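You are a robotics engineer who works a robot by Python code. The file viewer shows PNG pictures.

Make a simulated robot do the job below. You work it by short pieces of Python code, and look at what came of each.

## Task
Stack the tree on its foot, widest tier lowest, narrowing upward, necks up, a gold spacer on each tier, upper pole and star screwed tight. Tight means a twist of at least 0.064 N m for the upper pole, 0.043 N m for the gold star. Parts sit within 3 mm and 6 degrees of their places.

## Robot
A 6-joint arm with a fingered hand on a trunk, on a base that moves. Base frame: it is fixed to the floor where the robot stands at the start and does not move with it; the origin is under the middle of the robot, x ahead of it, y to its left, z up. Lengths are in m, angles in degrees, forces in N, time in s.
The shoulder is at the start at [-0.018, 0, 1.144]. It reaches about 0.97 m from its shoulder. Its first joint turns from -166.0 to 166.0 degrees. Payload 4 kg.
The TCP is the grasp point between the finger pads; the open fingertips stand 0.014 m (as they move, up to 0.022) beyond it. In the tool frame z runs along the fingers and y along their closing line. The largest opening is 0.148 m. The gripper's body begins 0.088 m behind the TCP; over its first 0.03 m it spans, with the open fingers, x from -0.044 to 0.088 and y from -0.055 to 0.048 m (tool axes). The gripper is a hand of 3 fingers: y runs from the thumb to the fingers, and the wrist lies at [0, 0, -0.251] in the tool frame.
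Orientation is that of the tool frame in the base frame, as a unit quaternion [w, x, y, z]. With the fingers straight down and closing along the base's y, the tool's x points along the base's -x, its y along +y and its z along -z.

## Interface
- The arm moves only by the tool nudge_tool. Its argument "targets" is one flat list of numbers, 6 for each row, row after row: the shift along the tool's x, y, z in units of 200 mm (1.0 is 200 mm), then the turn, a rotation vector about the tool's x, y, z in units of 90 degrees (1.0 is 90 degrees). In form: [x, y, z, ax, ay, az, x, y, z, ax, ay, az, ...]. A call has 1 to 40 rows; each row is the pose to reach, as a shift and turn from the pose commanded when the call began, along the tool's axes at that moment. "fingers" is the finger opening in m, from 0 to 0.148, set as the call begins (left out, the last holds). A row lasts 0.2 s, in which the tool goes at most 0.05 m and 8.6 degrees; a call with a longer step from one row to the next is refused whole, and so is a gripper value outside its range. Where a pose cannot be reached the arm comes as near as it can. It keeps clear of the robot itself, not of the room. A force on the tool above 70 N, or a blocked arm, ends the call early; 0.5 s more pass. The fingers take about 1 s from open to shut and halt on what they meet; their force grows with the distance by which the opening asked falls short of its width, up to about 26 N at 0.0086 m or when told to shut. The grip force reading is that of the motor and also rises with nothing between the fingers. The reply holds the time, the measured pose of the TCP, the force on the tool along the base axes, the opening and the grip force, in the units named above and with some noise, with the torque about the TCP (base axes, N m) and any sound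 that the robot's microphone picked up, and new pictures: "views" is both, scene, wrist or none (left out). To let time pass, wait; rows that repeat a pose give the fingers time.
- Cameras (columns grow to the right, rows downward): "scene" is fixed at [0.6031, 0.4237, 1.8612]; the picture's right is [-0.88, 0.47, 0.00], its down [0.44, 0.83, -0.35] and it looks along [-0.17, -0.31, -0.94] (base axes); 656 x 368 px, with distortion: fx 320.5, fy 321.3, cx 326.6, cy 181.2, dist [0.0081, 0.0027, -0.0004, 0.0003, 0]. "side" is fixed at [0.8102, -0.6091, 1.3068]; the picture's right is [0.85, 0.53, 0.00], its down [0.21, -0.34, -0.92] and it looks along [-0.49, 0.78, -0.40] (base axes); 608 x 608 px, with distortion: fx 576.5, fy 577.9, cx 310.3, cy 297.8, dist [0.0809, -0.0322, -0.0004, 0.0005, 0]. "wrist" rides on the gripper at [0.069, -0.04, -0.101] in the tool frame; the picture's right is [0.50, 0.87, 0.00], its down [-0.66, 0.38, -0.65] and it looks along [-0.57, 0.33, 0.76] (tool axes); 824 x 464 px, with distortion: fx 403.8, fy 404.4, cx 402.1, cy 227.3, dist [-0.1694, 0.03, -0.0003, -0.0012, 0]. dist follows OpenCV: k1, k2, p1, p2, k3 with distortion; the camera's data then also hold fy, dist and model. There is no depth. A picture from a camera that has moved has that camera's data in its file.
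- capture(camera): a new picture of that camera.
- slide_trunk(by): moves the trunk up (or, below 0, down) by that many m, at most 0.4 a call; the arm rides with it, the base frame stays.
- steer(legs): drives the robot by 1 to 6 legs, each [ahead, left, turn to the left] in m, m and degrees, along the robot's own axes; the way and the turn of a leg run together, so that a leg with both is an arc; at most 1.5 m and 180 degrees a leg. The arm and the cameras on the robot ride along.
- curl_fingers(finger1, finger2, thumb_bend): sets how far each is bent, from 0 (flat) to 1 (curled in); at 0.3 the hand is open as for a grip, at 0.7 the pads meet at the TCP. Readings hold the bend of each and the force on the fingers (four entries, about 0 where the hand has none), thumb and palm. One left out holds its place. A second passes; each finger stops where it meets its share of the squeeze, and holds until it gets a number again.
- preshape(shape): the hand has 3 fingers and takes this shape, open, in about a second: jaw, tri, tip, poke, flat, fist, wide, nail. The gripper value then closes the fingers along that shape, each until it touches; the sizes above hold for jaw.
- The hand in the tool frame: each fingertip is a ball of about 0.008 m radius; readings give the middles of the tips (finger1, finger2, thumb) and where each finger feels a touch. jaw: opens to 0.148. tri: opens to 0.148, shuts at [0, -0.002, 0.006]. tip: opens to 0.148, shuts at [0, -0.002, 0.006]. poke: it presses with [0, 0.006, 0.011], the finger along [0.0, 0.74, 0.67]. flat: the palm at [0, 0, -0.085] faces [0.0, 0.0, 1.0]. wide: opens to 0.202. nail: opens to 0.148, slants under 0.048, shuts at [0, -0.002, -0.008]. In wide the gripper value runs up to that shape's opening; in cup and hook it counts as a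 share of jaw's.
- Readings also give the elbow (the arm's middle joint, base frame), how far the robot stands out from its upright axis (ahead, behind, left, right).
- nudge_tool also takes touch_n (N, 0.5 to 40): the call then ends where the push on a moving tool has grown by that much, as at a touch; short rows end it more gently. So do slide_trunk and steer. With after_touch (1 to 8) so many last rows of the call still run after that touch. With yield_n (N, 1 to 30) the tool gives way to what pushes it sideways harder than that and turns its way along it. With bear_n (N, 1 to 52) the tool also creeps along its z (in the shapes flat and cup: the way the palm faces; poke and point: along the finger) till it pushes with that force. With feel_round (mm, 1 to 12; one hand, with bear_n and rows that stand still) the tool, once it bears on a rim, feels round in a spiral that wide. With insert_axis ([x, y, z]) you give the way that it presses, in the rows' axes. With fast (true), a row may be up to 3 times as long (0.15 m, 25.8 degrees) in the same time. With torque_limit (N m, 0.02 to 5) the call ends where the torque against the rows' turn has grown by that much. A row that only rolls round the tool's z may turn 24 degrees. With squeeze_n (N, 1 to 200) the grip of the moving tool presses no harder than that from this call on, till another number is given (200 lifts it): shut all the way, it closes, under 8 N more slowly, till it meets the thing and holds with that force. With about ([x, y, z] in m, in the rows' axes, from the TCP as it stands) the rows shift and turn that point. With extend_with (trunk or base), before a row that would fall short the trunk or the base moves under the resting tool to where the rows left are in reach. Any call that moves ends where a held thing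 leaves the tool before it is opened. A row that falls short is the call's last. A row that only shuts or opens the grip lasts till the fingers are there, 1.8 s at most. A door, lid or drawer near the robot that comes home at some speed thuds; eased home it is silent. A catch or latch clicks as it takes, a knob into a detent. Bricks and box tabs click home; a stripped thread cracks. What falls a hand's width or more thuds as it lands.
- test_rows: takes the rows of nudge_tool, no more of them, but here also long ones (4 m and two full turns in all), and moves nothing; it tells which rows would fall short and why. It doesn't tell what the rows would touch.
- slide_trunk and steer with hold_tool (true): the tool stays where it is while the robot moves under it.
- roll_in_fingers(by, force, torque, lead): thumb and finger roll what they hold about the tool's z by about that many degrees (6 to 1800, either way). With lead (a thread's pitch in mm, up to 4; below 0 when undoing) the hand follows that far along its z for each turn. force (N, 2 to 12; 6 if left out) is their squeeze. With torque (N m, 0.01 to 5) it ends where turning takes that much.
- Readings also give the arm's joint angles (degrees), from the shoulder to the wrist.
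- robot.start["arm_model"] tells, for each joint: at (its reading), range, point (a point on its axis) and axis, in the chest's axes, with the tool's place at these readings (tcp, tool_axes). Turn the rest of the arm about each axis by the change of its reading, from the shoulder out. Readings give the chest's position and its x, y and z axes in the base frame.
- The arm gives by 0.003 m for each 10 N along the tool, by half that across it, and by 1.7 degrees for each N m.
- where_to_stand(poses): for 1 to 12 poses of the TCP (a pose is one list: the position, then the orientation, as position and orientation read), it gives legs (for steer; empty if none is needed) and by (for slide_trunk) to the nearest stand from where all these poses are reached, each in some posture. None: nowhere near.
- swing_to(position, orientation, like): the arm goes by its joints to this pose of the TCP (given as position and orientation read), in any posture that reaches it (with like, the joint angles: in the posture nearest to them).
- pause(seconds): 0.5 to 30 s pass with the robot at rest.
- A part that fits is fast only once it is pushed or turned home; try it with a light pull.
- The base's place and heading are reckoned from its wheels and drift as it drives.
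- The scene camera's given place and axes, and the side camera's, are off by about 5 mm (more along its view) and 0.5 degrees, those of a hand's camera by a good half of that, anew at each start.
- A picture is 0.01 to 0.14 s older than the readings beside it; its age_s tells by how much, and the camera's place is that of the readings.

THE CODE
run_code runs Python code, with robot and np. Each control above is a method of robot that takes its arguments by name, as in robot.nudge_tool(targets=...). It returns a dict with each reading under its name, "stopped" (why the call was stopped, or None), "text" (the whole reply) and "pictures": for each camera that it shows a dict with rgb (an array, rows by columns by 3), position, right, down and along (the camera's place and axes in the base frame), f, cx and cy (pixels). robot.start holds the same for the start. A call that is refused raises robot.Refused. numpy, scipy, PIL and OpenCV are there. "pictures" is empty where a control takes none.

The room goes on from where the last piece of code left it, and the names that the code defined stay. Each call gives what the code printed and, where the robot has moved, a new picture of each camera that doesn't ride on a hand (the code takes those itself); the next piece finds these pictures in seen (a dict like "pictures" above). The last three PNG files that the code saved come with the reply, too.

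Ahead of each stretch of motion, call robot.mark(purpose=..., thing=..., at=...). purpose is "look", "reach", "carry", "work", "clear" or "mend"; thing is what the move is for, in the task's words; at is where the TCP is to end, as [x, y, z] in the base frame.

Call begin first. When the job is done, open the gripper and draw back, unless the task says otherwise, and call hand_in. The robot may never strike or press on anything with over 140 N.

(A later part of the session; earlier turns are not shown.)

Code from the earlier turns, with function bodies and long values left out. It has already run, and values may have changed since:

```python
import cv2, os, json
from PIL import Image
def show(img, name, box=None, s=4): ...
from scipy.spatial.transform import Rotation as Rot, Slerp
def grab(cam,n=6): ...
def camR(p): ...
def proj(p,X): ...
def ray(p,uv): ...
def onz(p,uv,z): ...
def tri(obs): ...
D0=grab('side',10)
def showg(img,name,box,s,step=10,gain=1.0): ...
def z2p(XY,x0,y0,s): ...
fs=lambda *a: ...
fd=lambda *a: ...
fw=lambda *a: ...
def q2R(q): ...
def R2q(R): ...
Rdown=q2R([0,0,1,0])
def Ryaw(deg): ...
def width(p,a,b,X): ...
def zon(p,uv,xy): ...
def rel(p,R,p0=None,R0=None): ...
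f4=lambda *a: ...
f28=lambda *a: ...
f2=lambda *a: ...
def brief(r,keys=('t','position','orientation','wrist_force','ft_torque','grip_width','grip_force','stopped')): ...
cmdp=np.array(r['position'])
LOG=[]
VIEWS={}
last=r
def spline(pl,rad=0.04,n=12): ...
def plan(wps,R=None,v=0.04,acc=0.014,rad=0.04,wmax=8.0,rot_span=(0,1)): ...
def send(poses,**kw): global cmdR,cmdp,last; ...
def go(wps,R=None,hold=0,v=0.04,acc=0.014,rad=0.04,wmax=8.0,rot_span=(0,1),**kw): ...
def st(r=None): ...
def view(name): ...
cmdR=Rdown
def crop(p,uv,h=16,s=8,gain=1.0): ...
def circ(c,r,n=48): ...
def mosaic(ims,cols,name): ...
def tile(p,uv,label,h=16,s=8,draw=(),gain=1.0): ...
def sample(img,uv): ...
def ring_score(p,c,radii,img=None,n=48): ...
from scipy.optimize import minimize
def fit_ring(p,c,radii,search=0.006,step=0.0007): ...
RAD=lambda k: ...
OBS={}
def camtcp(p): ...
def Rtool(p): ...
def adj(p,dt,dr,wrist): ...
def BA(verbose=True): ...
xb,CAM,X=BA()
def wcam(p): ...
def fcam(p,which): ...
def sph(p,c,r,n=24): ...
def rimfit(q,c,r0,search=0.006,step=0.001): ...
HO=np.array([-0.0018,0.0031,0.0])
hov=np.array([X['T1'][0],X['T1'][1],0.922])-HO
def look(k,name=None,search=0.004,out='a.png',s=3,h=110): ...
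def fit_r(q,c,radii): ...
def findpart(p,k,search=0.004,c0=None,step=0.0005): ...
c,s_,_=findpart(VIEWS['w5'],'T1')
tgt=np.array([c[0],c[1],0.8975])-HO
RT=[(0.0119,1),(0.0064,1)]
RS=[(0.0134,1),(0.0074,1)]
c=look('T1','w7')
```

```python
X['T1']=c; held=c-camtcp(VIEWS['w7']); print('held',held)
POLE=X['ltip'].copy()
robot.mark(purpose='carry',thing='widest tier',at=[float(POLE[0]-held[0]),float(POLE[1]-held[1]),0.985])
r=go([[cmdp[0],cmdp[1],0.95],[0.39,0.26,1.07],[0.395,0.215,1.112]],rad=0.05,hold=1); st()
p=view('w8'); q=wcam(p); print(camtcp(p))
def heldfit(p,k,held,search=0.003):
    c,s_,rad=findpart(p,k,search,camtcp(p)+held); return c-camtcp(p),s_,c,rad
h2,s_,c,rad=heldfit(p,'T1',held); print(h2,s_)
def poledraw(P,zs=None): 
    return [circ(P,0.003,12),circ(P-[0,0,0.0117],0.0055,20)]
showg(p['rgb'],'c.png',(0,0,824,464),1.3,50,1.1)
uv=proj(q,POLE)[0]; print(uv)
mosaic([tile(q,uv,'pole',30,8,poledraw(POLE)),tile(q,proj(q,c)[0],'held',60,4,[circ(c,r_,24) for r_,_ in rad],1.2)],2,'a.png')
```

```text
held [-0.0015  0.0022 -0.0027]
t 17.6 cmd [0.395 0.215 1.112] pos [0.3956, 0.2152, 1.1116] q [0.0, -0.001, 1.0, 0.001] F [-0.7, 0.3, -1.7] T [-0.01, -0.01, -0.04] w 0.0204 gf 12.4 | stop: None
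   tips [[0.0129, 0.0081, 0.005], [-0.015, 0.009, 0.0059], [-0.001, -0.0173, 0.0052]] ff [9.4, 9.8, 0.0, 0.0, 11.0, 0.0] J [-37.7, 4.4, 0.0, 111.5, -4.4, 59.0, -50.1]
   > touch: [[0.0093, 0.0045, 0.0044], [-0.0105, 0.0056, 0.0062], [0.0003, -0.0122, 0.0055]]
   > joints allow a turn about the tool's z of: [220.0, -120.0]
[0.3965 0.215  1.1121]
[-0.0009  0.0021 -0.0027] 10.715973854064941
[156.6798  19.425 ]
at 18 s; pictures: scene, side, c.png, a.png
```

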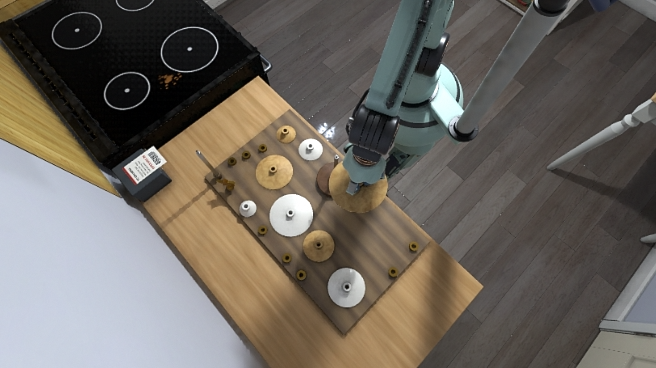

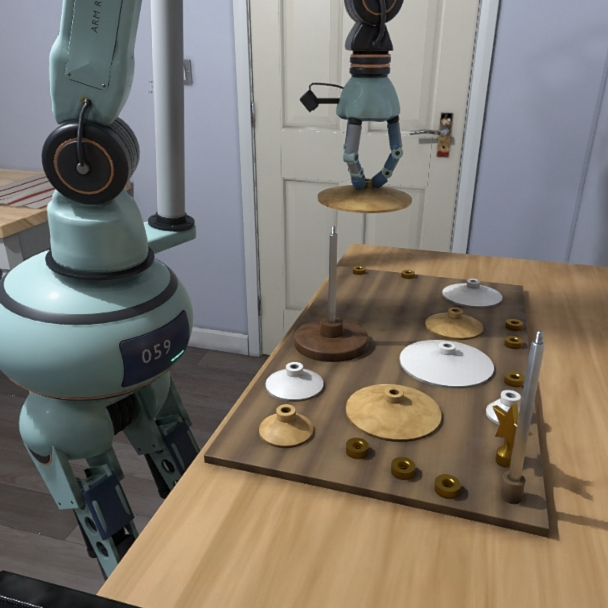

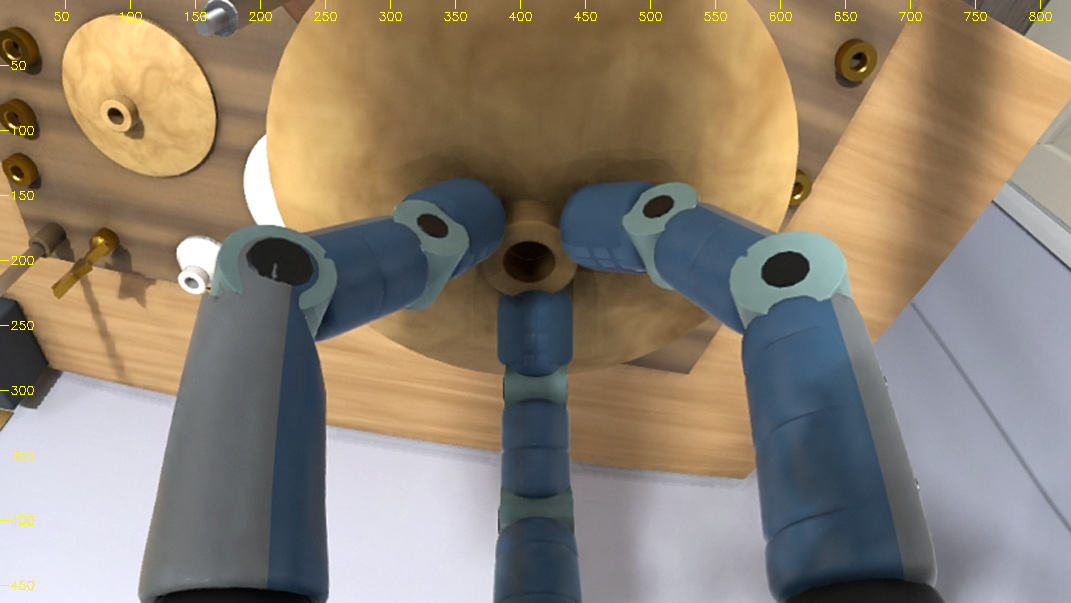

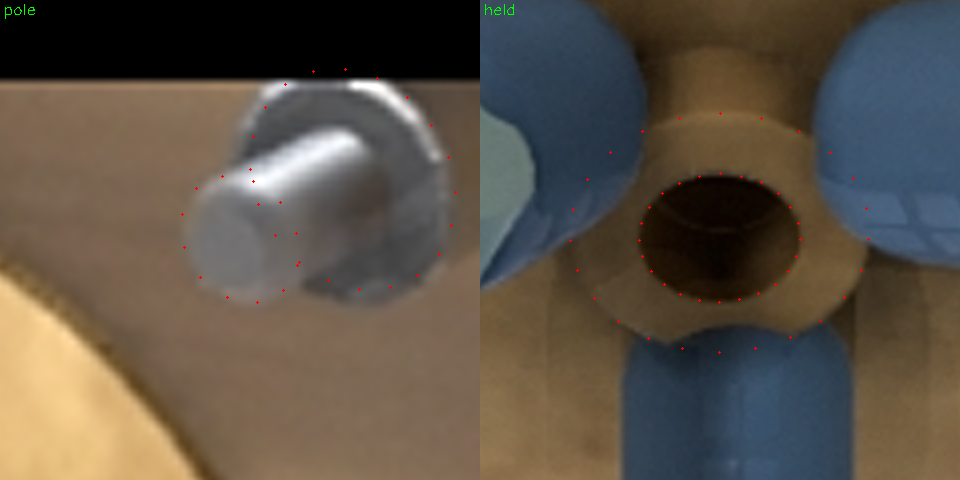

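```python
OBS['w8','ltip']=np.array([155.4,20.1]); OBS['w8','lsh']=np.array([169.7,13.5])
for k in ['T3','Sb','Sc','Sh','T8']:
    c_,s_,rad=findpart(VIEWS['w8'],k,0.002); OBS['w8',k]=proj(wcam(VIEWS['w8']),c_)[0]; print(k,(c_-X[k])*1e3,s_)
xb_old=xb.copy(); X_old=dict(X)
xb2,CAM2,X2=BA(False); print(xb2[12:18],xb[12:18],'w8',xb2[-3*len(X2)-6:-3*len(X2)]); print(X2['ltip'],X2['lsh'],X2['hub'],X['ltip'])
xb=xb2; X=X2; POLE=X['ltip'].copy()
held,s_,c,rad=heldfit(VIEWS['w8'],'T1',h2); print(held)
hov=np.array([POLE[0]-held[0],POLE[1]-held[1],1.102])
r=go([hov+[0,0.03,0.008],hov],v=0.03,acc=0.01,rad=0.02,hold=1); st()
p=view('w9'); print(camtcp(p),'err mm',(camtcp(p)-hov)*1e3)
h2,s_,c,rad=heldfit(p,'T1',held); print(h2,s_,'bore-pole mm',(c-POLE)*1e3)
```

```text
T3 [ 0.844 -0.605  0.   ] 20.283042907714844
Sb [ 1.6596 -1.4253  0.    ] 12.654455184936523
Sc [ 2.2505 -1.307   0.    ] 13.518665313720703
Sh [ 0.157  -0.4099  0.    ] 12.785054206848145
T8 [ 1.2734 -0.2943  0.    ] 24.36288070678711
[-0.0005 -0.      0.0017  0.0015  0.0009 -0.0034] [-0.0006 -0.      0.0016  0.0015  0.0009 -0.0026] w8 [-0.0001  0.0001 -0.0003  0.0005  0.0004 -0.0002]
[0.3997 0.1119 1.0597] [0.3997 0.112  1.048 ] [0.3995 0.1119 0.9038] [0.3996 0.1119 1.0597]
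[-0.0009  0.0022 -0.0027]
t 19.1 cmd [0.4007 0.1097 1.102 ] pos [0.4019, 0.1086, 1.1012] q [0.0, -0.001, 1.0, 0.001] F [-0.2, 0.6, -0.4] T [0.03, 0.03, 0.04] w 0.0194 gf 11.6 | stop: None
   tips [[0.0129, 0.0081, 0.005], [-0.014, 0.0079, 0.007], [0.0, -0.0176, 0.0059]] ff [8.8, 10.2, 0.0, 0.1, 11.5, 0.0] J [-23.0, -2.2, 0.0, 120.6, -2.9, 55.7, -65.5]
   > touch: [[0.0089, 0.0038, 0.0054], [-0.0107, 0.0052, 0.0061], [0.0005, -0.0121, 0.0062]]
   > joints allow a turn about the tool's z of: [230.0, -100.0]
[0.4013 0.1085 1.1027] err mm [ 0.6733 -1.2117  0.7001]
[-0.0015  0.0017 -0.0027] 15.117332458496094 bore-pole mm [ 0.0953 -1.7197 40.3444]
at 19 s; pictures: scene, side
```

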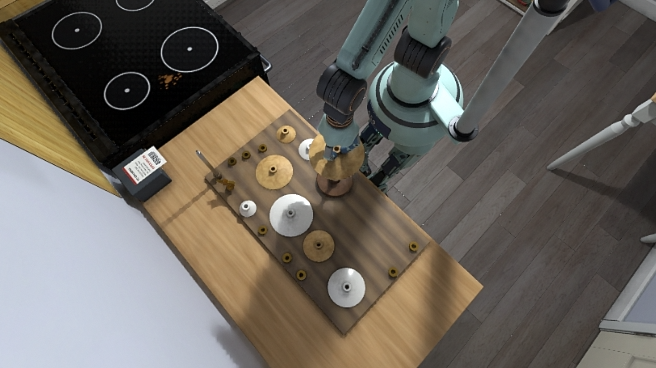

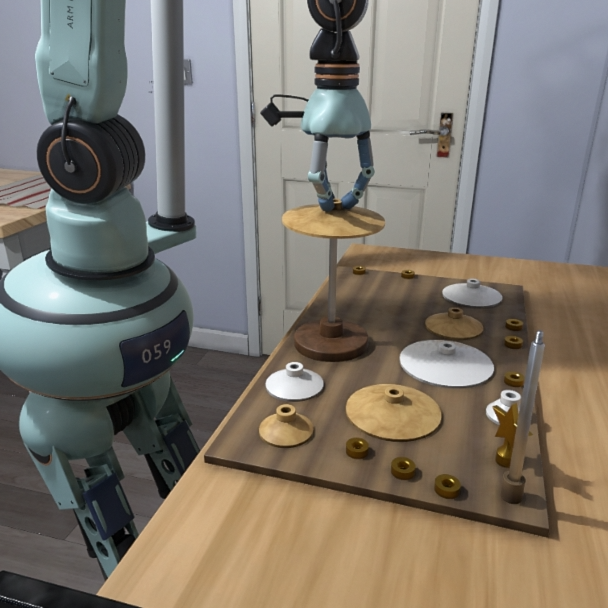

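```python
p=view('w10'); print(camtcp(p),'err mm',(camtcp(p)-hov)*1e3, np.degrees((Rdown.inv()*Rtool(p)).as_rotvec()))
for n_ in ['w7','w8','w9','w10']:
    p=VIEWS[n_]; q=wcam(p); t=camtcp(p)
    h_,s_,c,rad=heldfit(p,'T1',held,0.002)
    cr,s2=fit_ring(q,t+held-[0,0,0.0285],[(0.0768,1)],0.003,0.0006)
    print(n_,'neck',h_*1e3,round(s_,1),'rim',(cr-t)*1e3,round(s2,2))
d=fcam(seen['side'],'side'); s=fcam(seen['scene'],'scene')
ax=np.array([[POLE[0],POLE[1],z] for z in np.arange(0.91,1.1,0.01)])
mosaic([tile(d,proj(d,c-[0,0,0.04])[0],'side',60,6,[circ(cr,0.0768),ax]),tile(q,(410,190),'w',120,3,[circ(cr,0.0768,100),circ(c,0.0064),circ(c,0.0119)],1.2)],2,'a.png')
```

```text
[0.4013 0.1085 1.1027] err mm [ 0.6733 -1.2117  0.7001] [-0.0616  0.0339 -0.0057]
w7 neck [-1.5224  2.2473 -2.6778] 9.3 rim [ -0.1735   2.9797 -31.1778] 5.48
w8 neck [-0.9406  2.1874 -2.6778] 10.7 rim [ -2.1163   3.6872 -31.1778] 4.76
w9 neck [-1.5186  1.6793 -2.6778] 15.1 rim [ -4.1172   3.176  -31.1778] 4.47
w10 neck [-1.5153  1.6809 -2.6778] 14.6 rim [ -4.1367   3.1923 -31.1778] 4.34
at 19 s; pictures: a.png
```

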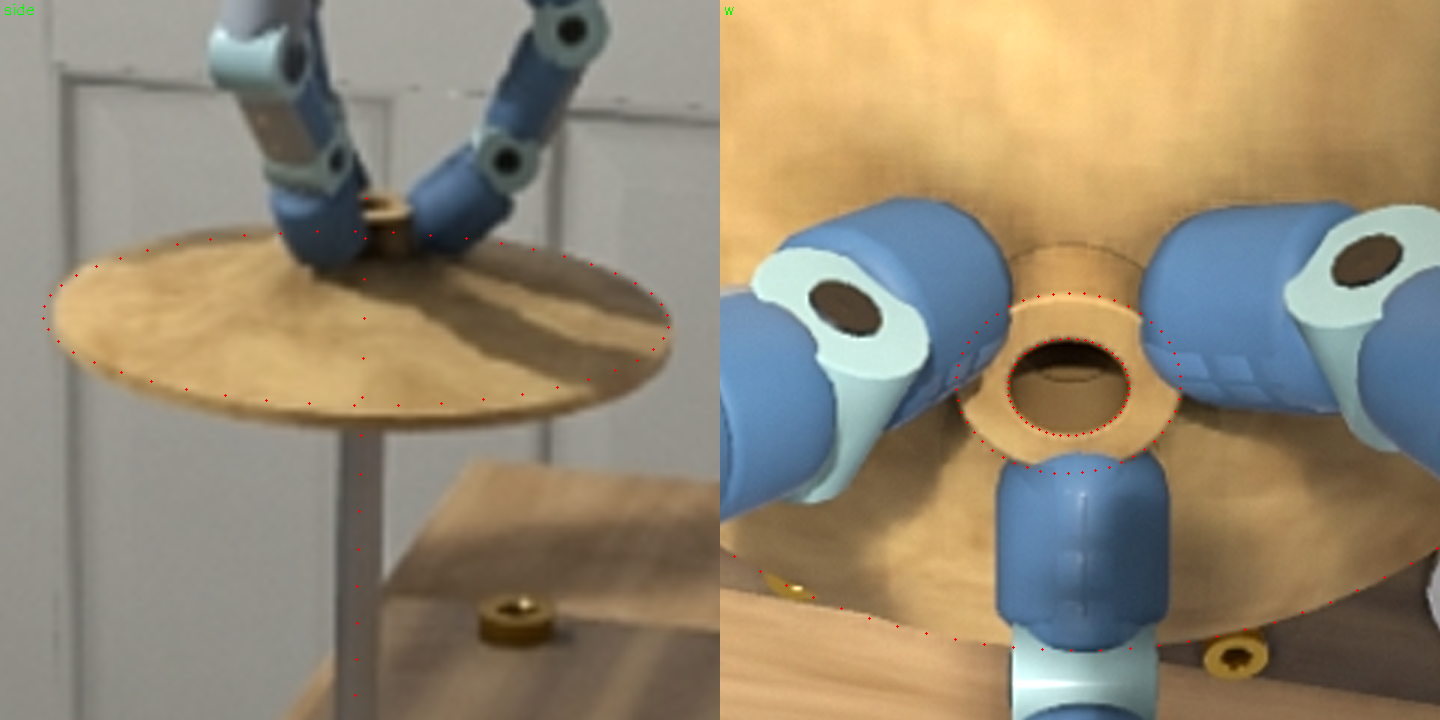

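```python
def ring3(c,r_,Rm,dz,n): return c+Rm.apply(circ([0,0,dz],r_,n))
def edge_score(p,P,img):
    q=proj(p,P); t=np.roll(q,-1,0)-np.roll(q,1,0); nn=np.c_[t[:,1],-t[:,0]]; nn/=np.linalg.norm(nn,axis=1)[:,None]
    g=np.linalg.norm(sample(img,q+0.7*nn)-sample(img,q-0.7*nn),axis=-1)
    H,W=img.shape[:2]; ok=(q[:,0]>1)&(q[:,0]<W-2)&(q[:,1]>1)&(q[:,1]<H-2)
    return np.mean(np.sqrt(g*ok+4))
def posefit(p,h0,R_rim,dz_rim,free_z=True,x0=None):
    q=wcam(p); t=camtcp(p); out=None
    x=np.zeros(5) if x0 is None else x0
    for sig in (3,1.5,0.6):
        img=cv2.GaussianBlur(q['rgb'].astype(np.float32),(0,0),sig)
        def f(x):
            c=t+h0+x[:3]*1e-3*[1,1,free_z]; Rm=Rot.from_rotvec(np.radians([x[3],x[4],0]))
            return -(edge_score(q,ring3(c,0.0119,Rm,0,64),img)+edge_score(q,ring3(c,0.0064,Rm,0,64),img)+2*edge_score(q,ring3(c,R_rim,Rm,dz_rim,200),img))
        o=minimize(f,x,method='Nelder-Mead',options=dict(xatol=0.02,fatol=1e-4,maxfev=1500,initial_simplex=x+np.vstack([np.zeros(5),0.3*sig*np.eye(5)]))); x=o.x
    return x,-o.fun
# rim height and radius from the picture with the tier still on the tray
p=VIEWS['w7']; q=wcam(p); img=q['rgb'].astype(np.float32); c7=camtcp(p)+np.array([-0.0015,0.0022,-0.0027])
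o=minimize(lambda x:-edge_score(q,circ(c7+[0,0,x[1]*1e-3],x[0]*1e-3,200),img),[77,-28.5],method='Nelder-Mead',options=dict(initial_simplex=[[77,-28.5],[77.5,-28.5],[77,-28]])); print(o.x,o.fun)
Rr,dzr=o.x*1e-3
for n_ in ['w7','w8','w9']:
    for fz in (0,1): print(n_,fz,posefit(VIEWS[n_],np.array([-0.0015,0.0022,-0.0027]),Rr,dzr,fz))
```

```text
[ 75.317  -26.4506] -6.0431718826293945
w7 0 (array([-0.0917,  0.0968,  0.951 , -0.0911, -0.0804]), np.float64(19.94467544555664))
w7 1 (array([-0.0909,  0.1   , -0.0131, -0.0952, -0.0807]), np.float64(19.946426391601562))
w8 0 (array([ 0.5139, -0.0776, -1.1992,  0.9243,  1.3911]), np.float64(19.801776885986328))
w8 1 (array([ 0.3351, -0.1889,  0.3594,  0.9284,  1.3563]), np.float64(20.29517364501953))
w9 0 (array([-0.0451, -0.5564, -0.6949,  0.8221,  2.0739]), np.float64(23.480716705322266))
w9 1 (array([-0.0277, -0.5464, -0.0305,  0.8234,  2.0673]), np.float64(23.483760833740234))
at 19 s; pictures: none, as the robot has not moved
```

```python
aim=np.array([POLE[0]+0.00215,POLE[1]-0.0019])
e=(camtcp(VIEWS['w10'])-cmdp)[:2]
r=go([[*(aim-0.4*e),1.084]],v=0.006,acc=0.004,touch_n=2); st()
p=view('w11'); print(camtcp(p),'err to aim mm',(camtcp(p)[:2]-aim)*1e3)
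print(posefit(p,np.array([-0.0015,0.0022,-0.0027]),Rr,dzr,0))
```

```text
t 20.3 cmd [0.4016 0.1105 1.084 ] pos [0.4021, 0.1113, 1.0845] q [-0.001, -0.001, 1.0, 0.0] F [0.2, -0.4, -2.3] T [-0.01, 0.01, -0.02] w 0.0199 gf 12.3 | stop: None
   tips [[0.0129, 0.0081, 0.005], [-0.014, 0.0079, 0.007], [0.0, -0.0176, 0.0059]] ff [8.9, 10.4, 0.1, 0.0, 12.2, 0.0] J [-23.1, -0.5, 0.0, 121.9, -3.2, 52.8, -65.1]
   > touch: [[0.009, 0.0033, 0.0048], [-0.0109, 0.0055, 0.0062], [0.0006, -0.012, 0.0047]]
   > joints allow a turn about the tool's z of: [230.0, -100.0]
[0.4028 0.1093 1.0843] err to aim mm [ 0.8977 -0.7493]
(array([-0.1015, -0.5771, -0.071 ,  0.6269,  1.839 ]), np.float64(23.05579376220703))
at 20 s; pictures: scene, side
```

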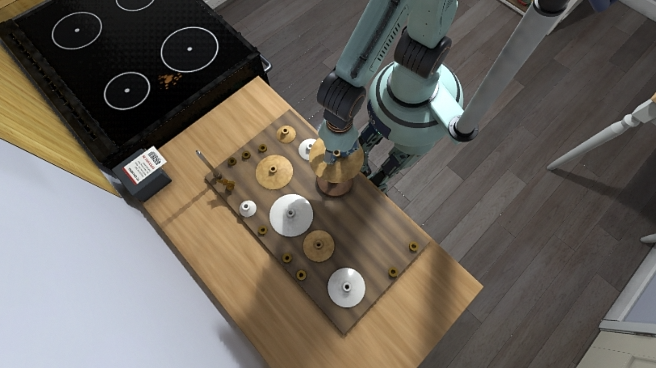

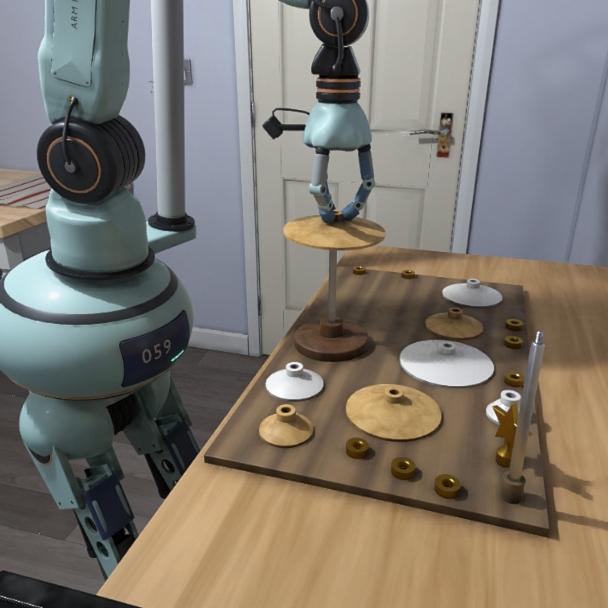

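```python
e=(camtcp(VIEWS['w11'])-cmdp)[:2]; xy=aim-e
r=go([[*xy,1.080],[*xy,1.04]],v=0.005,acc=0.004,rad=0.002,touch_n=2.5); st()
p=view('w12'); print(camtcp(p),'err to aim mm',(camtcp(p)[:2]-aim)*1e3)
q=wcam(p); print(posefit(p,np.array([-0.0015,0.0022,-0.0027]),Rr,dzr,0))
Image.fromarray(tile(q,(410,220),'w',100,4,poledraw(POLE),1.1)).save('a.png')
```

```text
t 22.2 cmd [0.3999 0.1109 1.0596] pos [0.3999, 0.1109, 1.0596] q [0.0, -0.001, 1.0, 0.0] F [-1.0, -1.0, -1.2] T [0.02, 0.02, 0.0] w 0.0199 gf 12.5 | stop: stopped in row 7: the force on the tool changed by as much as was asked; the commanded pose now lies on the row's line, as far along as the tool got
   tips [[0.0124, 0.0071, 0.0044], [-0.0145, 0.0081, 0.0063], [0.0, -0.0176, 0.0059]] ff [8.6, 10.5, 0.0, 0.0, 13.6, 0.1] J [-23.1, 1.4, 0.0, 124.2, -3.4, 48.6, -64.8]
   > touch: [[0.01, 0.003, 0.0049], [-0.0109, 0.0042, 0.0053], [0.0004, -0.0134, 0.0064]]
   > joints allow a turn about the tool's z of: [230.0, -100.0]
   > stopped in row 7: the force on the tool changed by as much as was asked; the commanded pose now lies on the row's line, as far along as the tool got
[0.4005 0.1117 1.0603] err to aim mm [-1.3934  1.715 ]
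(array([-0.0885, -0.9237,  1.2384,  0.4261,  0.9042]), np.float64(22.49356460571289))
at 22 s; pictures: scene, side, a.png
```

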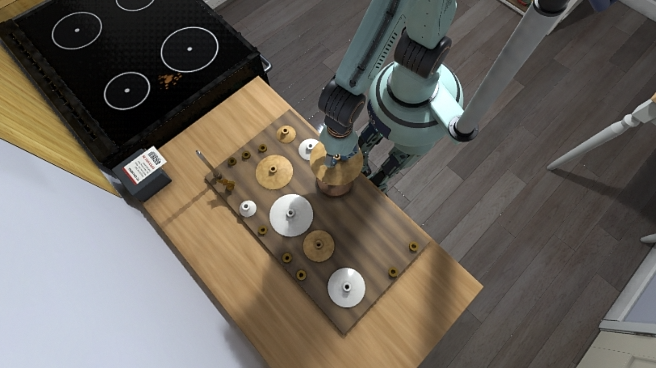

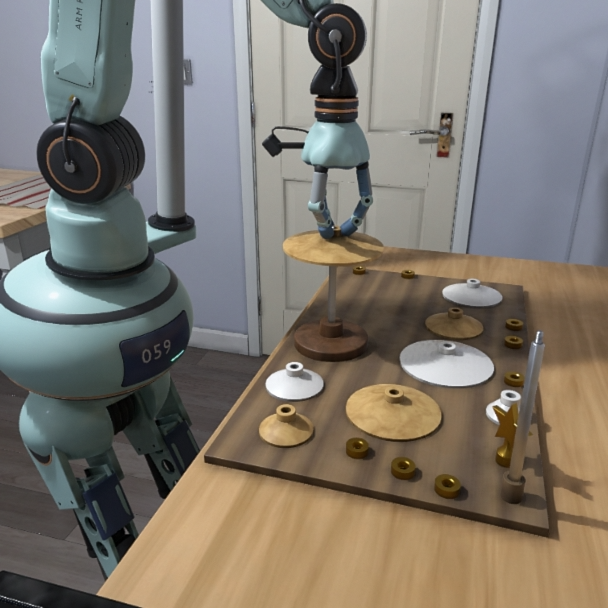

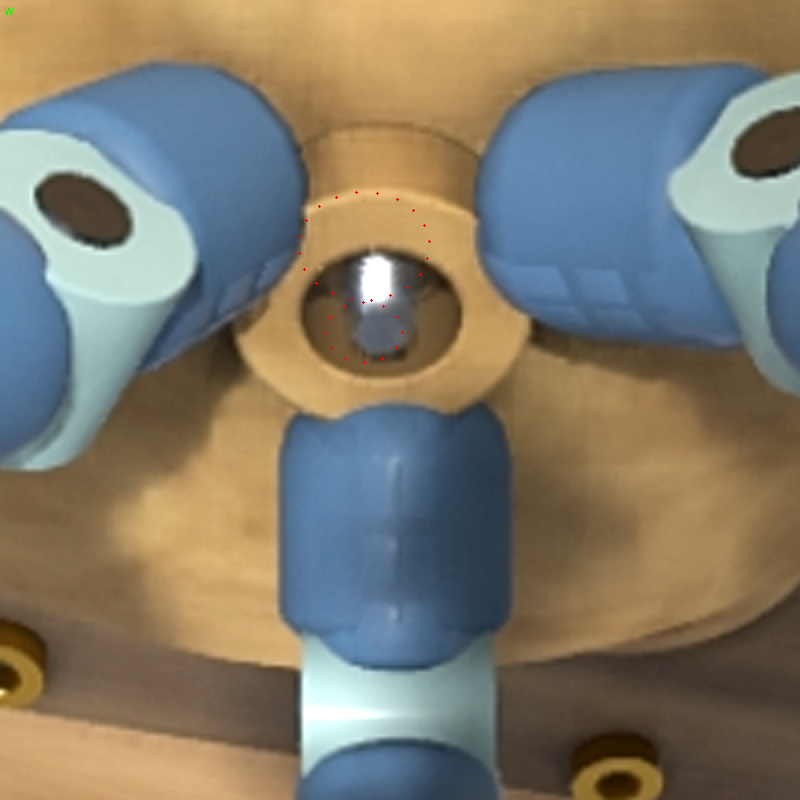

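```python
print('stud',onz(q,np.array([405.6,203.4]),1.0597),POLE)
d=fcam(seen['side'],'side'); s=fcam(seen['scene'],'scene'); d0=fcam(D0,'side')
ax=np.array([[POLE[0],POLE[1],z] for z in np.arange(0.91,1.02,0.01)])
ft=[circ([POLE[0],POLE[1],0.8815],0.06),circ([POLE[0],POLE[1],0.9038],0.0165,20),ax]
uv=proj(d,[POLE[0],POLE[1],0.93])[0]
mosaic([tile(d0,uv,'start',50,7,ft),tile(d,uv,'now',50,7,ft)],2,'a.png')
def shift(a,b,box):
    x0,y0,x1,y1=box; A=cv2.cvtColor(a[y0:y1,x0:x1],cv2.COLOR_RGB2GRAY).astype(np.float32); B=cv2.cvtColor(b[y0:y1,x0:x1],cv2.COLOR_RGB2GRAY).astype(np.float32)
    M=np.eye(2,3,dtype=np.float32); cc,M=cv2.findTransformECC(A,B,M,cv2.MOTION_TRANSLATION); return M[:,2],cc
print(shift(D0['rgb'],d['rgb'],(318,270,346,316)),shift(D0['rgb'],d['rgb'],(290,318,372,365)))
```

```text
stud [0.3991 0.1132 1.0597] [0.3997 0.1119 1.0597]
(array([ 3.9812, -3.0706], dtype=float32), 0.4731145573695302) (array([-0.2752, -0.2406], dtype=float32), 0.8463120031459815)
at 22 s; pictures: a.png
```

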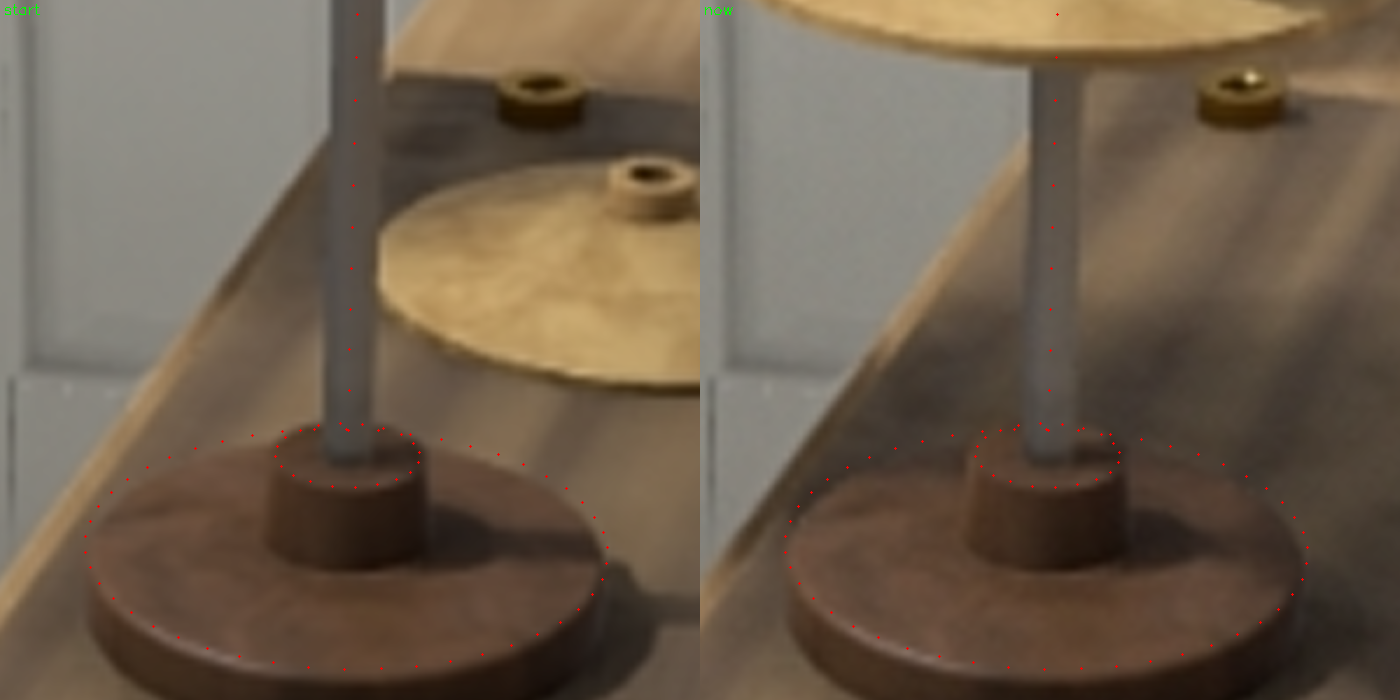

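```python
def send(poses,**kw):
    global cmdp,cmdR,last
    rows=[float(x) for p,R in poses for x in rel(p,R)]; p0=cmdp.copy(); R0=cmdR
    r=robot.nudge_tool(targets=rows,**kw); last=r
    if r['stopped'] or any(k in kw for k in('bear_n','yield_n')):
        p=robot.capture(camera='wrist')['pictures']['wrist']; t=camtcp(p)
        if r['stopped'] and "row's line" in r['stopped'] and 'bear_n' not in kw:
            PL=[p0]+[np.array(a) for a,_ in poses]; best=None
            for a,b in zip(PL[:-1],PL[1:]):
                u=np.clip((t-a)@(b-a)/max((b-a)@(b-a),1e-12),0,1); x=a+u*(b-a); dd=np.linalg.norm(x-t)
                if best is None or dd<best[0]: best=(dd,x)
            cmdp=best[1]
        else: cmdp=t
        cmdR=poses[-1][1] if (R0.inv()*poses[-1][1]).magnitude()<1e-4 else Rtool(p)
    else: cmdp,cmdR=np.array(poses[-1][0],float),poses[-1][1]
    LOG.append((cmdp.copy(),{k:v for k,v in r.items() if k!='pictures'}))
    return r
cmdp=np.array([xy[0],xy[1],1.0603])
aim=np.array([0.4016,0.1103])
r=go([[*aim,1.054],[*aim,0.980]],v=0.005,acc=0.005,rad=0.002,touch_n=3.5); st()
p=view('w13'); print(camtcp(p),'err to aim mm',(camtcp(p)[:2]-aim)*1e3)
q=wcam(p); print(posefit(p,np.array([-0.0015,0.0022,-0.0027]),Rr,dzr,0))
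d=fcam(robot.capture(camera='side')['pictures']['side'],'side')
mosaic([tile(q,(410,232),'w',175,2,poledraw(POLE),1.1),tile(d,proj(d,[POLE[0],POLE[1],0.99])[0],'now',70,5,ft)],2,'a.png')
```

```text
t 26.0 cmd [0.4016 0.1103 0.98  ] pos [0.4026, 0.1101, 0.9807] q [-0.001, -0.001, 1.0, 0.0] F [0.6, -0.3, -0.8] T [0.04, 0.0, 0.02] w 0.0198 gf 11.5 | stop: None
   tips [[0.0144, 0.0074, 0.0054], [-0.0139, 0.007, 0.0049], [0.0, -0.0176, 0.0059]] ff [8.3, 10.3, 0.0, 0.0, 13.3, 0.0] J [-22.5, 10.4, 0.0, 128.8, -4.2, 35.0, -64.2]
   > touch: [[0.0094, 0.0027, 0.0046], [-0.0109, 0.0036, 0.0056], [-0.001, -0.0135, 0.0062]]
   > joints allow a turn about the tool's z of: [230.0, -110.0]
[0.4019 0.1113 0.9812] err to aim mm [0.3324 1.0167]
(array([-0.7287, -1.3361,  2.2976,  0.5299, -0.0973]), np.float64(20.069625854492188))
at 26 s; pictures: scene, side, a.png
```

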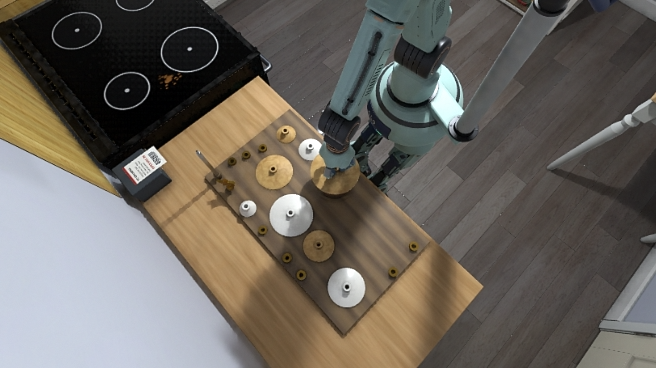

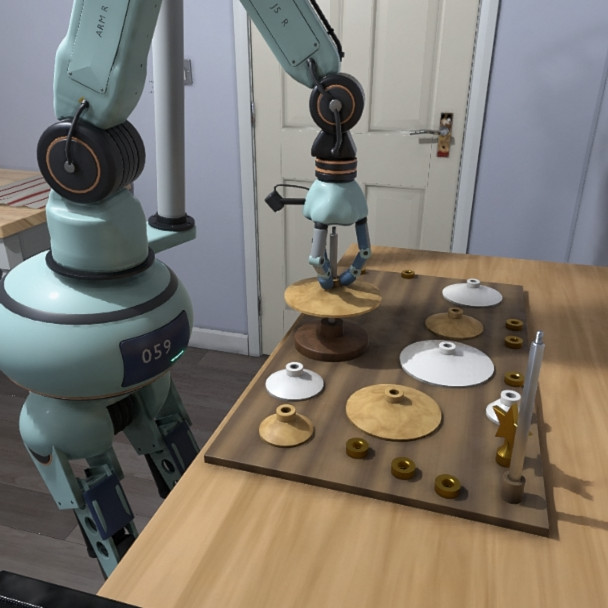

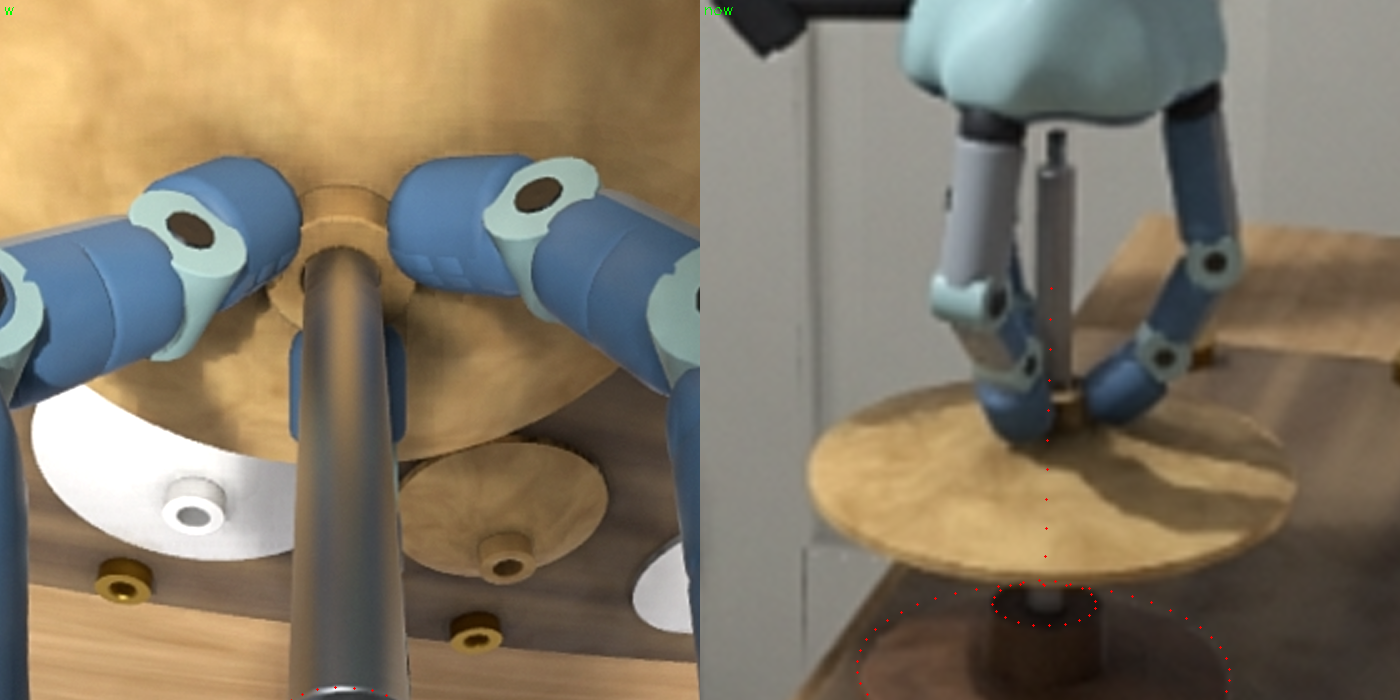

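```python
robot.mark(purpose='clear',thing='widest tier',at=[0.4016,0.1103,1.09])
r=send([(cmdp,cmdR)],fingers=0.04); st()
d=fcam(robot.capture(camera='side')['pictures']['side'],'side')
t1=tile(d,proj(d,[POLE[0],POLE[1],0.95])[0],'released',60,5,[circ([POLE[0],POLE[1],0.935],0.012,12)])
# spacer height from an earlier hand picture
q3=wcam(VIEWS['w3']); img=q3['rgb'].astype(np.float32); cS,_,_=findpart(VIEWS['w3'],'Sh',0.001)
t2=tile(q3,proj(q3,cS)[0]+[-3,-3],'Sh',37.5,8,[circ(cS,0.0134),circ(cS-[0,0,0.010],0.0134)],1.3) if False else tile(q3,proj(q3,cS)[0]+[-3,-3],'Sh',50,6,[circ(cS,0.0134),circ(cS-[0,0,0.010],0.0134)],1.3)
mosaic([t1,t2],2,'a.png')
```

```text
t 27.0 cmd [0.4016 0.1103 0.98  ] pos [0.4025, 0.1101, 0.9809] q [0.0, -0.001, 1.0, 0.0] F [0.0, 1.0, 0.8] T [-0.01, -0.01, -0.02] w 0.04 gf 0.1 | stop: None
   tips [[0.0243, 0.0136, 0.0064], [-0.0237, 0.0143, 0.0051], [0.0003, -0.0279, 0.0055]] ff [0.0, 0.1, 0.0, 0.0, 0.0, 0.0] J [-22.5, 10.4, 0.0, 128.8, -4.2, 34.9, -64.2]
   > mean force: [-0.02, 0.07, -0.79]
   > joints allow a turn about the tool's z of: [230.0, -110.0]
at 27 s; pictures: scene, side, a.png
```

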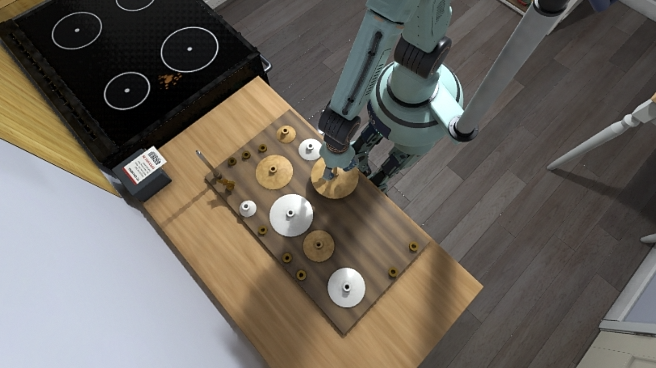

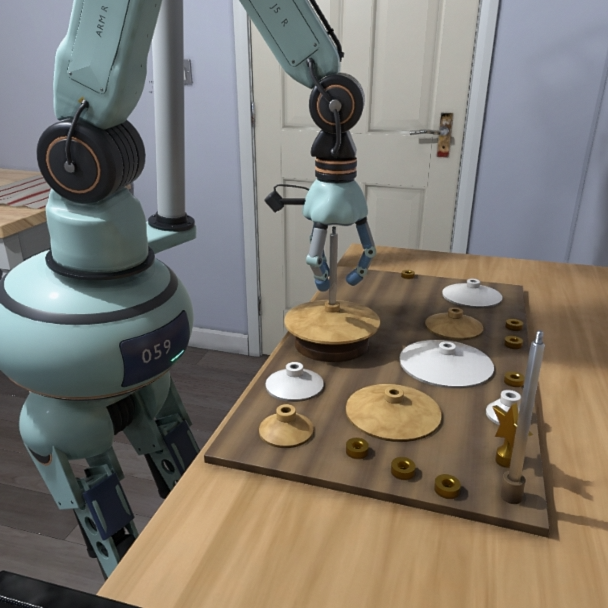

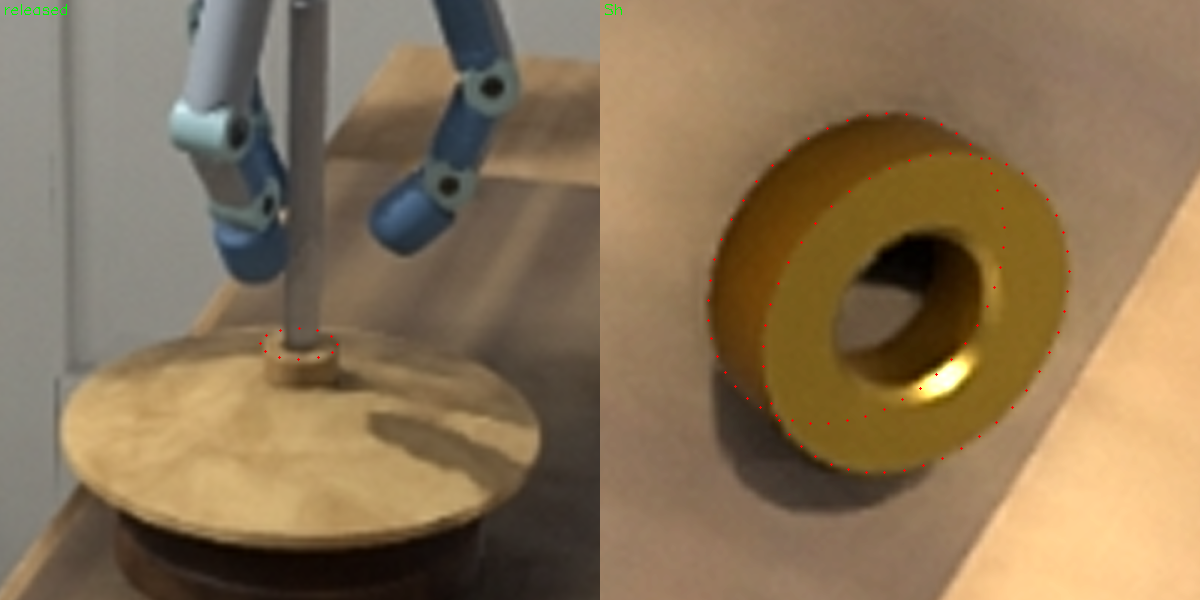

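```python
p=view('w14'); q=wcam(p); print(camtcp(p))
cn,s_=fit_ring(q,[POLE[0],POLE[1],0.9338],[(0.0119,1)],0.002,0.0005); print('neck',cn,s_)
t1=tile(q,(410,300),'w',175,3,poledraw(POLE)+[circ([POLE[0],POLE[1],1.048],0.0055,60),circ(cn,0.0119,24),circ([POLE[0],POLE[1],0.9338],0.0055,12)],1.1)
Image.fromarray(t1).save('b.png')
HO=np.array([-0.0014,0.0020,0.0])
k='Sh'; hov=np.array([X[k][0],X[k][1],0.905])-HO
robot.mark(purpose='reach',thing='gold spacer',at=[float(hov[0]),float(hov[1]),0.879])
r=go([[cmdp[0],cmdp[1],1.11],[0.33,0.30,1.06],[hov[0],hov[1],0.95],hov],rad=[0.025,0.08,0.04],hold=1); st()
c=look(k,'w15')
```

```text
[0.4019 0.1113 0.9814]
neck [0.4001 0.1124 0.9338] 5.262413501739502
t 30.6 cmd [0.2919 0.4153 0.905 ] pos [0.2929, 0.4165, 0.9046] q [0.0, 0.0, 1.0, -0.001] F [0.0, -0.4, 0.3] T [0.01, 0.01, 0.01] w 0.0407 gf 0.0 | stop: None
   tips [[0.0245, 0.0145, 0.0064], [-0.0245, 0.0139, 0.006], [0.0003, -0.0279, 0.0055]] ff [0.0, 0.0, 0.1, 0.0, 0.0, 0.1] J [-62.4, 36.2, 0.0, 104.7, -9.5, 36.7, -20.1]
   > joints allow a turn about the tool's z of: [190.0, -150.0]
Sh at [0.2902 0.4176 0.8737] shift mm [-0.3051  0.2548  0.    ] score 12.2 tcp [0.2926 0.4157 0.9047]
at 31 s; pictures: scene, side, b.png, a.png
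```

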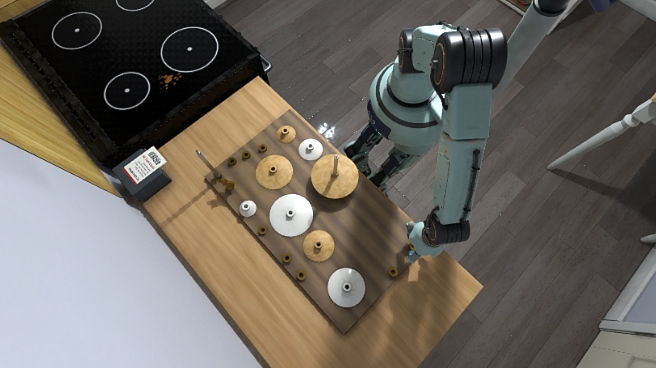

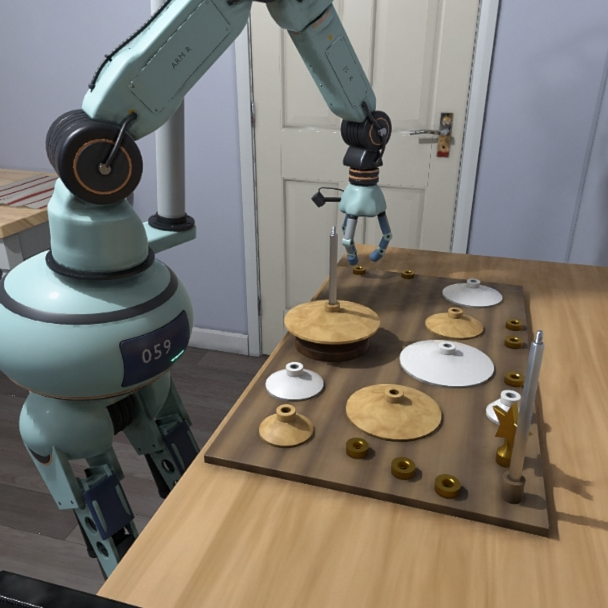

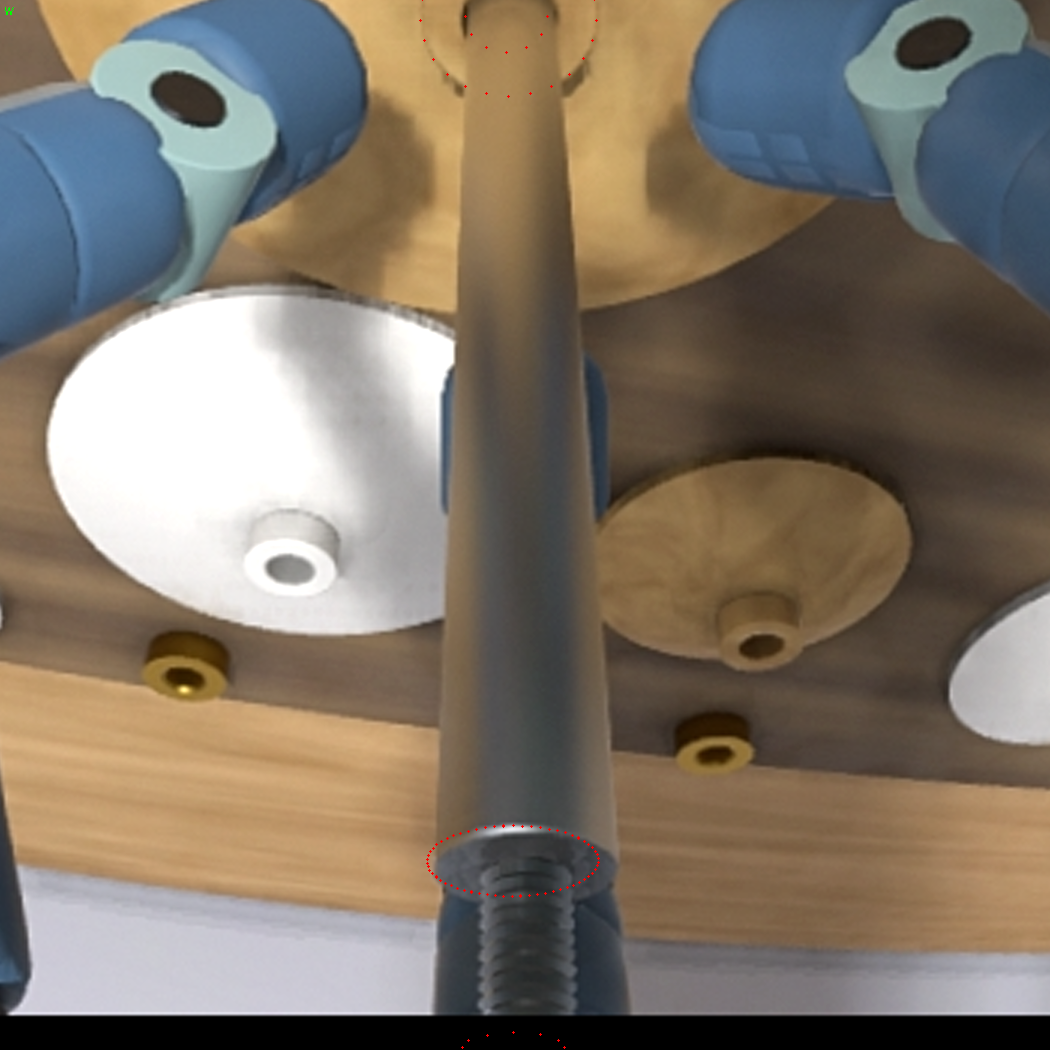

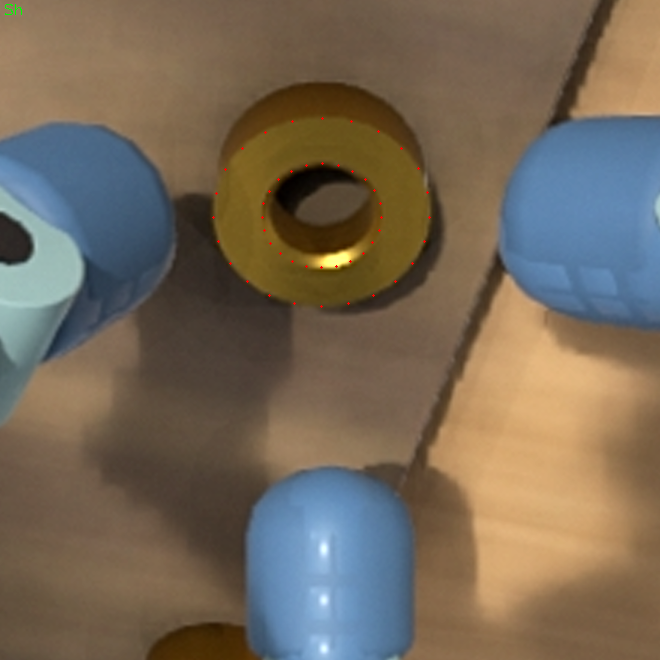

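```python
POLE=np.array([0.39925,0.1127,1.0597]); X[k]=c
def down(xy,z1,z2,fast=0.005,slow=0.0015,**kw):
    # to z1 at the faster pace, then on to z2 in short rows
    ps=[]; z=cmdp[2]; p0=cmdp[:2].copy(); n1=max(1,int(np.ceil(abs(z-z1)/fast-1e-6)))
    for i in range(1,n1+1):
        u=min(1,i/max(1,min(n1,3))); ps.append((np.r_[p0+(np.array(xy)-p0)*u,z+(z1-z)*i/n1],cmdR))
    n2=int(np.ceil(abs(z1-z2)/slow-1e-6))
    for i in range(1,n2+1): ps.append((np.r_[xy,z1+(z2-z1)*i/n2],cmdR))
    return send(ps,**kw)
r=down((c-HO)[:2],0.882,0.875,touch_n=2); st()
c=look(k,'w16')
```

```text
t 33.2 cmd [0.2916 0.4156 0.8781] pos [0.2926, 0.4159, 0.8762] q [0.0, 0.0, 1.0, 0.0] F [-0.4, -0.1, 1.1] T [0.0, 0.0, 0.02] w 0.041 gf 0.0 | stop: stopped in row 10: the force on the tool changed by as much as was asked; the commanded pose now lies on the row's line, as far along as the tool got
   tips [[0.0245, 0.0145, 0.0064], [-0.0245, 0.0139, 0.006], [0.0003, -0.0279, 0.0055]] ff [0.1, 0.0, 0.0, 0.0, 0.1, 0.1] J [-62.0, 39.2, 0.0, 104.7, -10.2, 33.5, -19.6]
   > joints allow a turn about the tool's z of: [190.0, -150.0]
   > stopped in row 10: the force on the tool changed by as much as was asked; the commanded pose now lies on the row's line, as far along as the tool got
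Sh at [0.2902 0.4182 0.8737] shift mm [0.0428 0.6119 0.    ] score 12.1 tcp [0.2929 0.4158 0.8781]
at 33 s; pictures: scene, side, a.png
```

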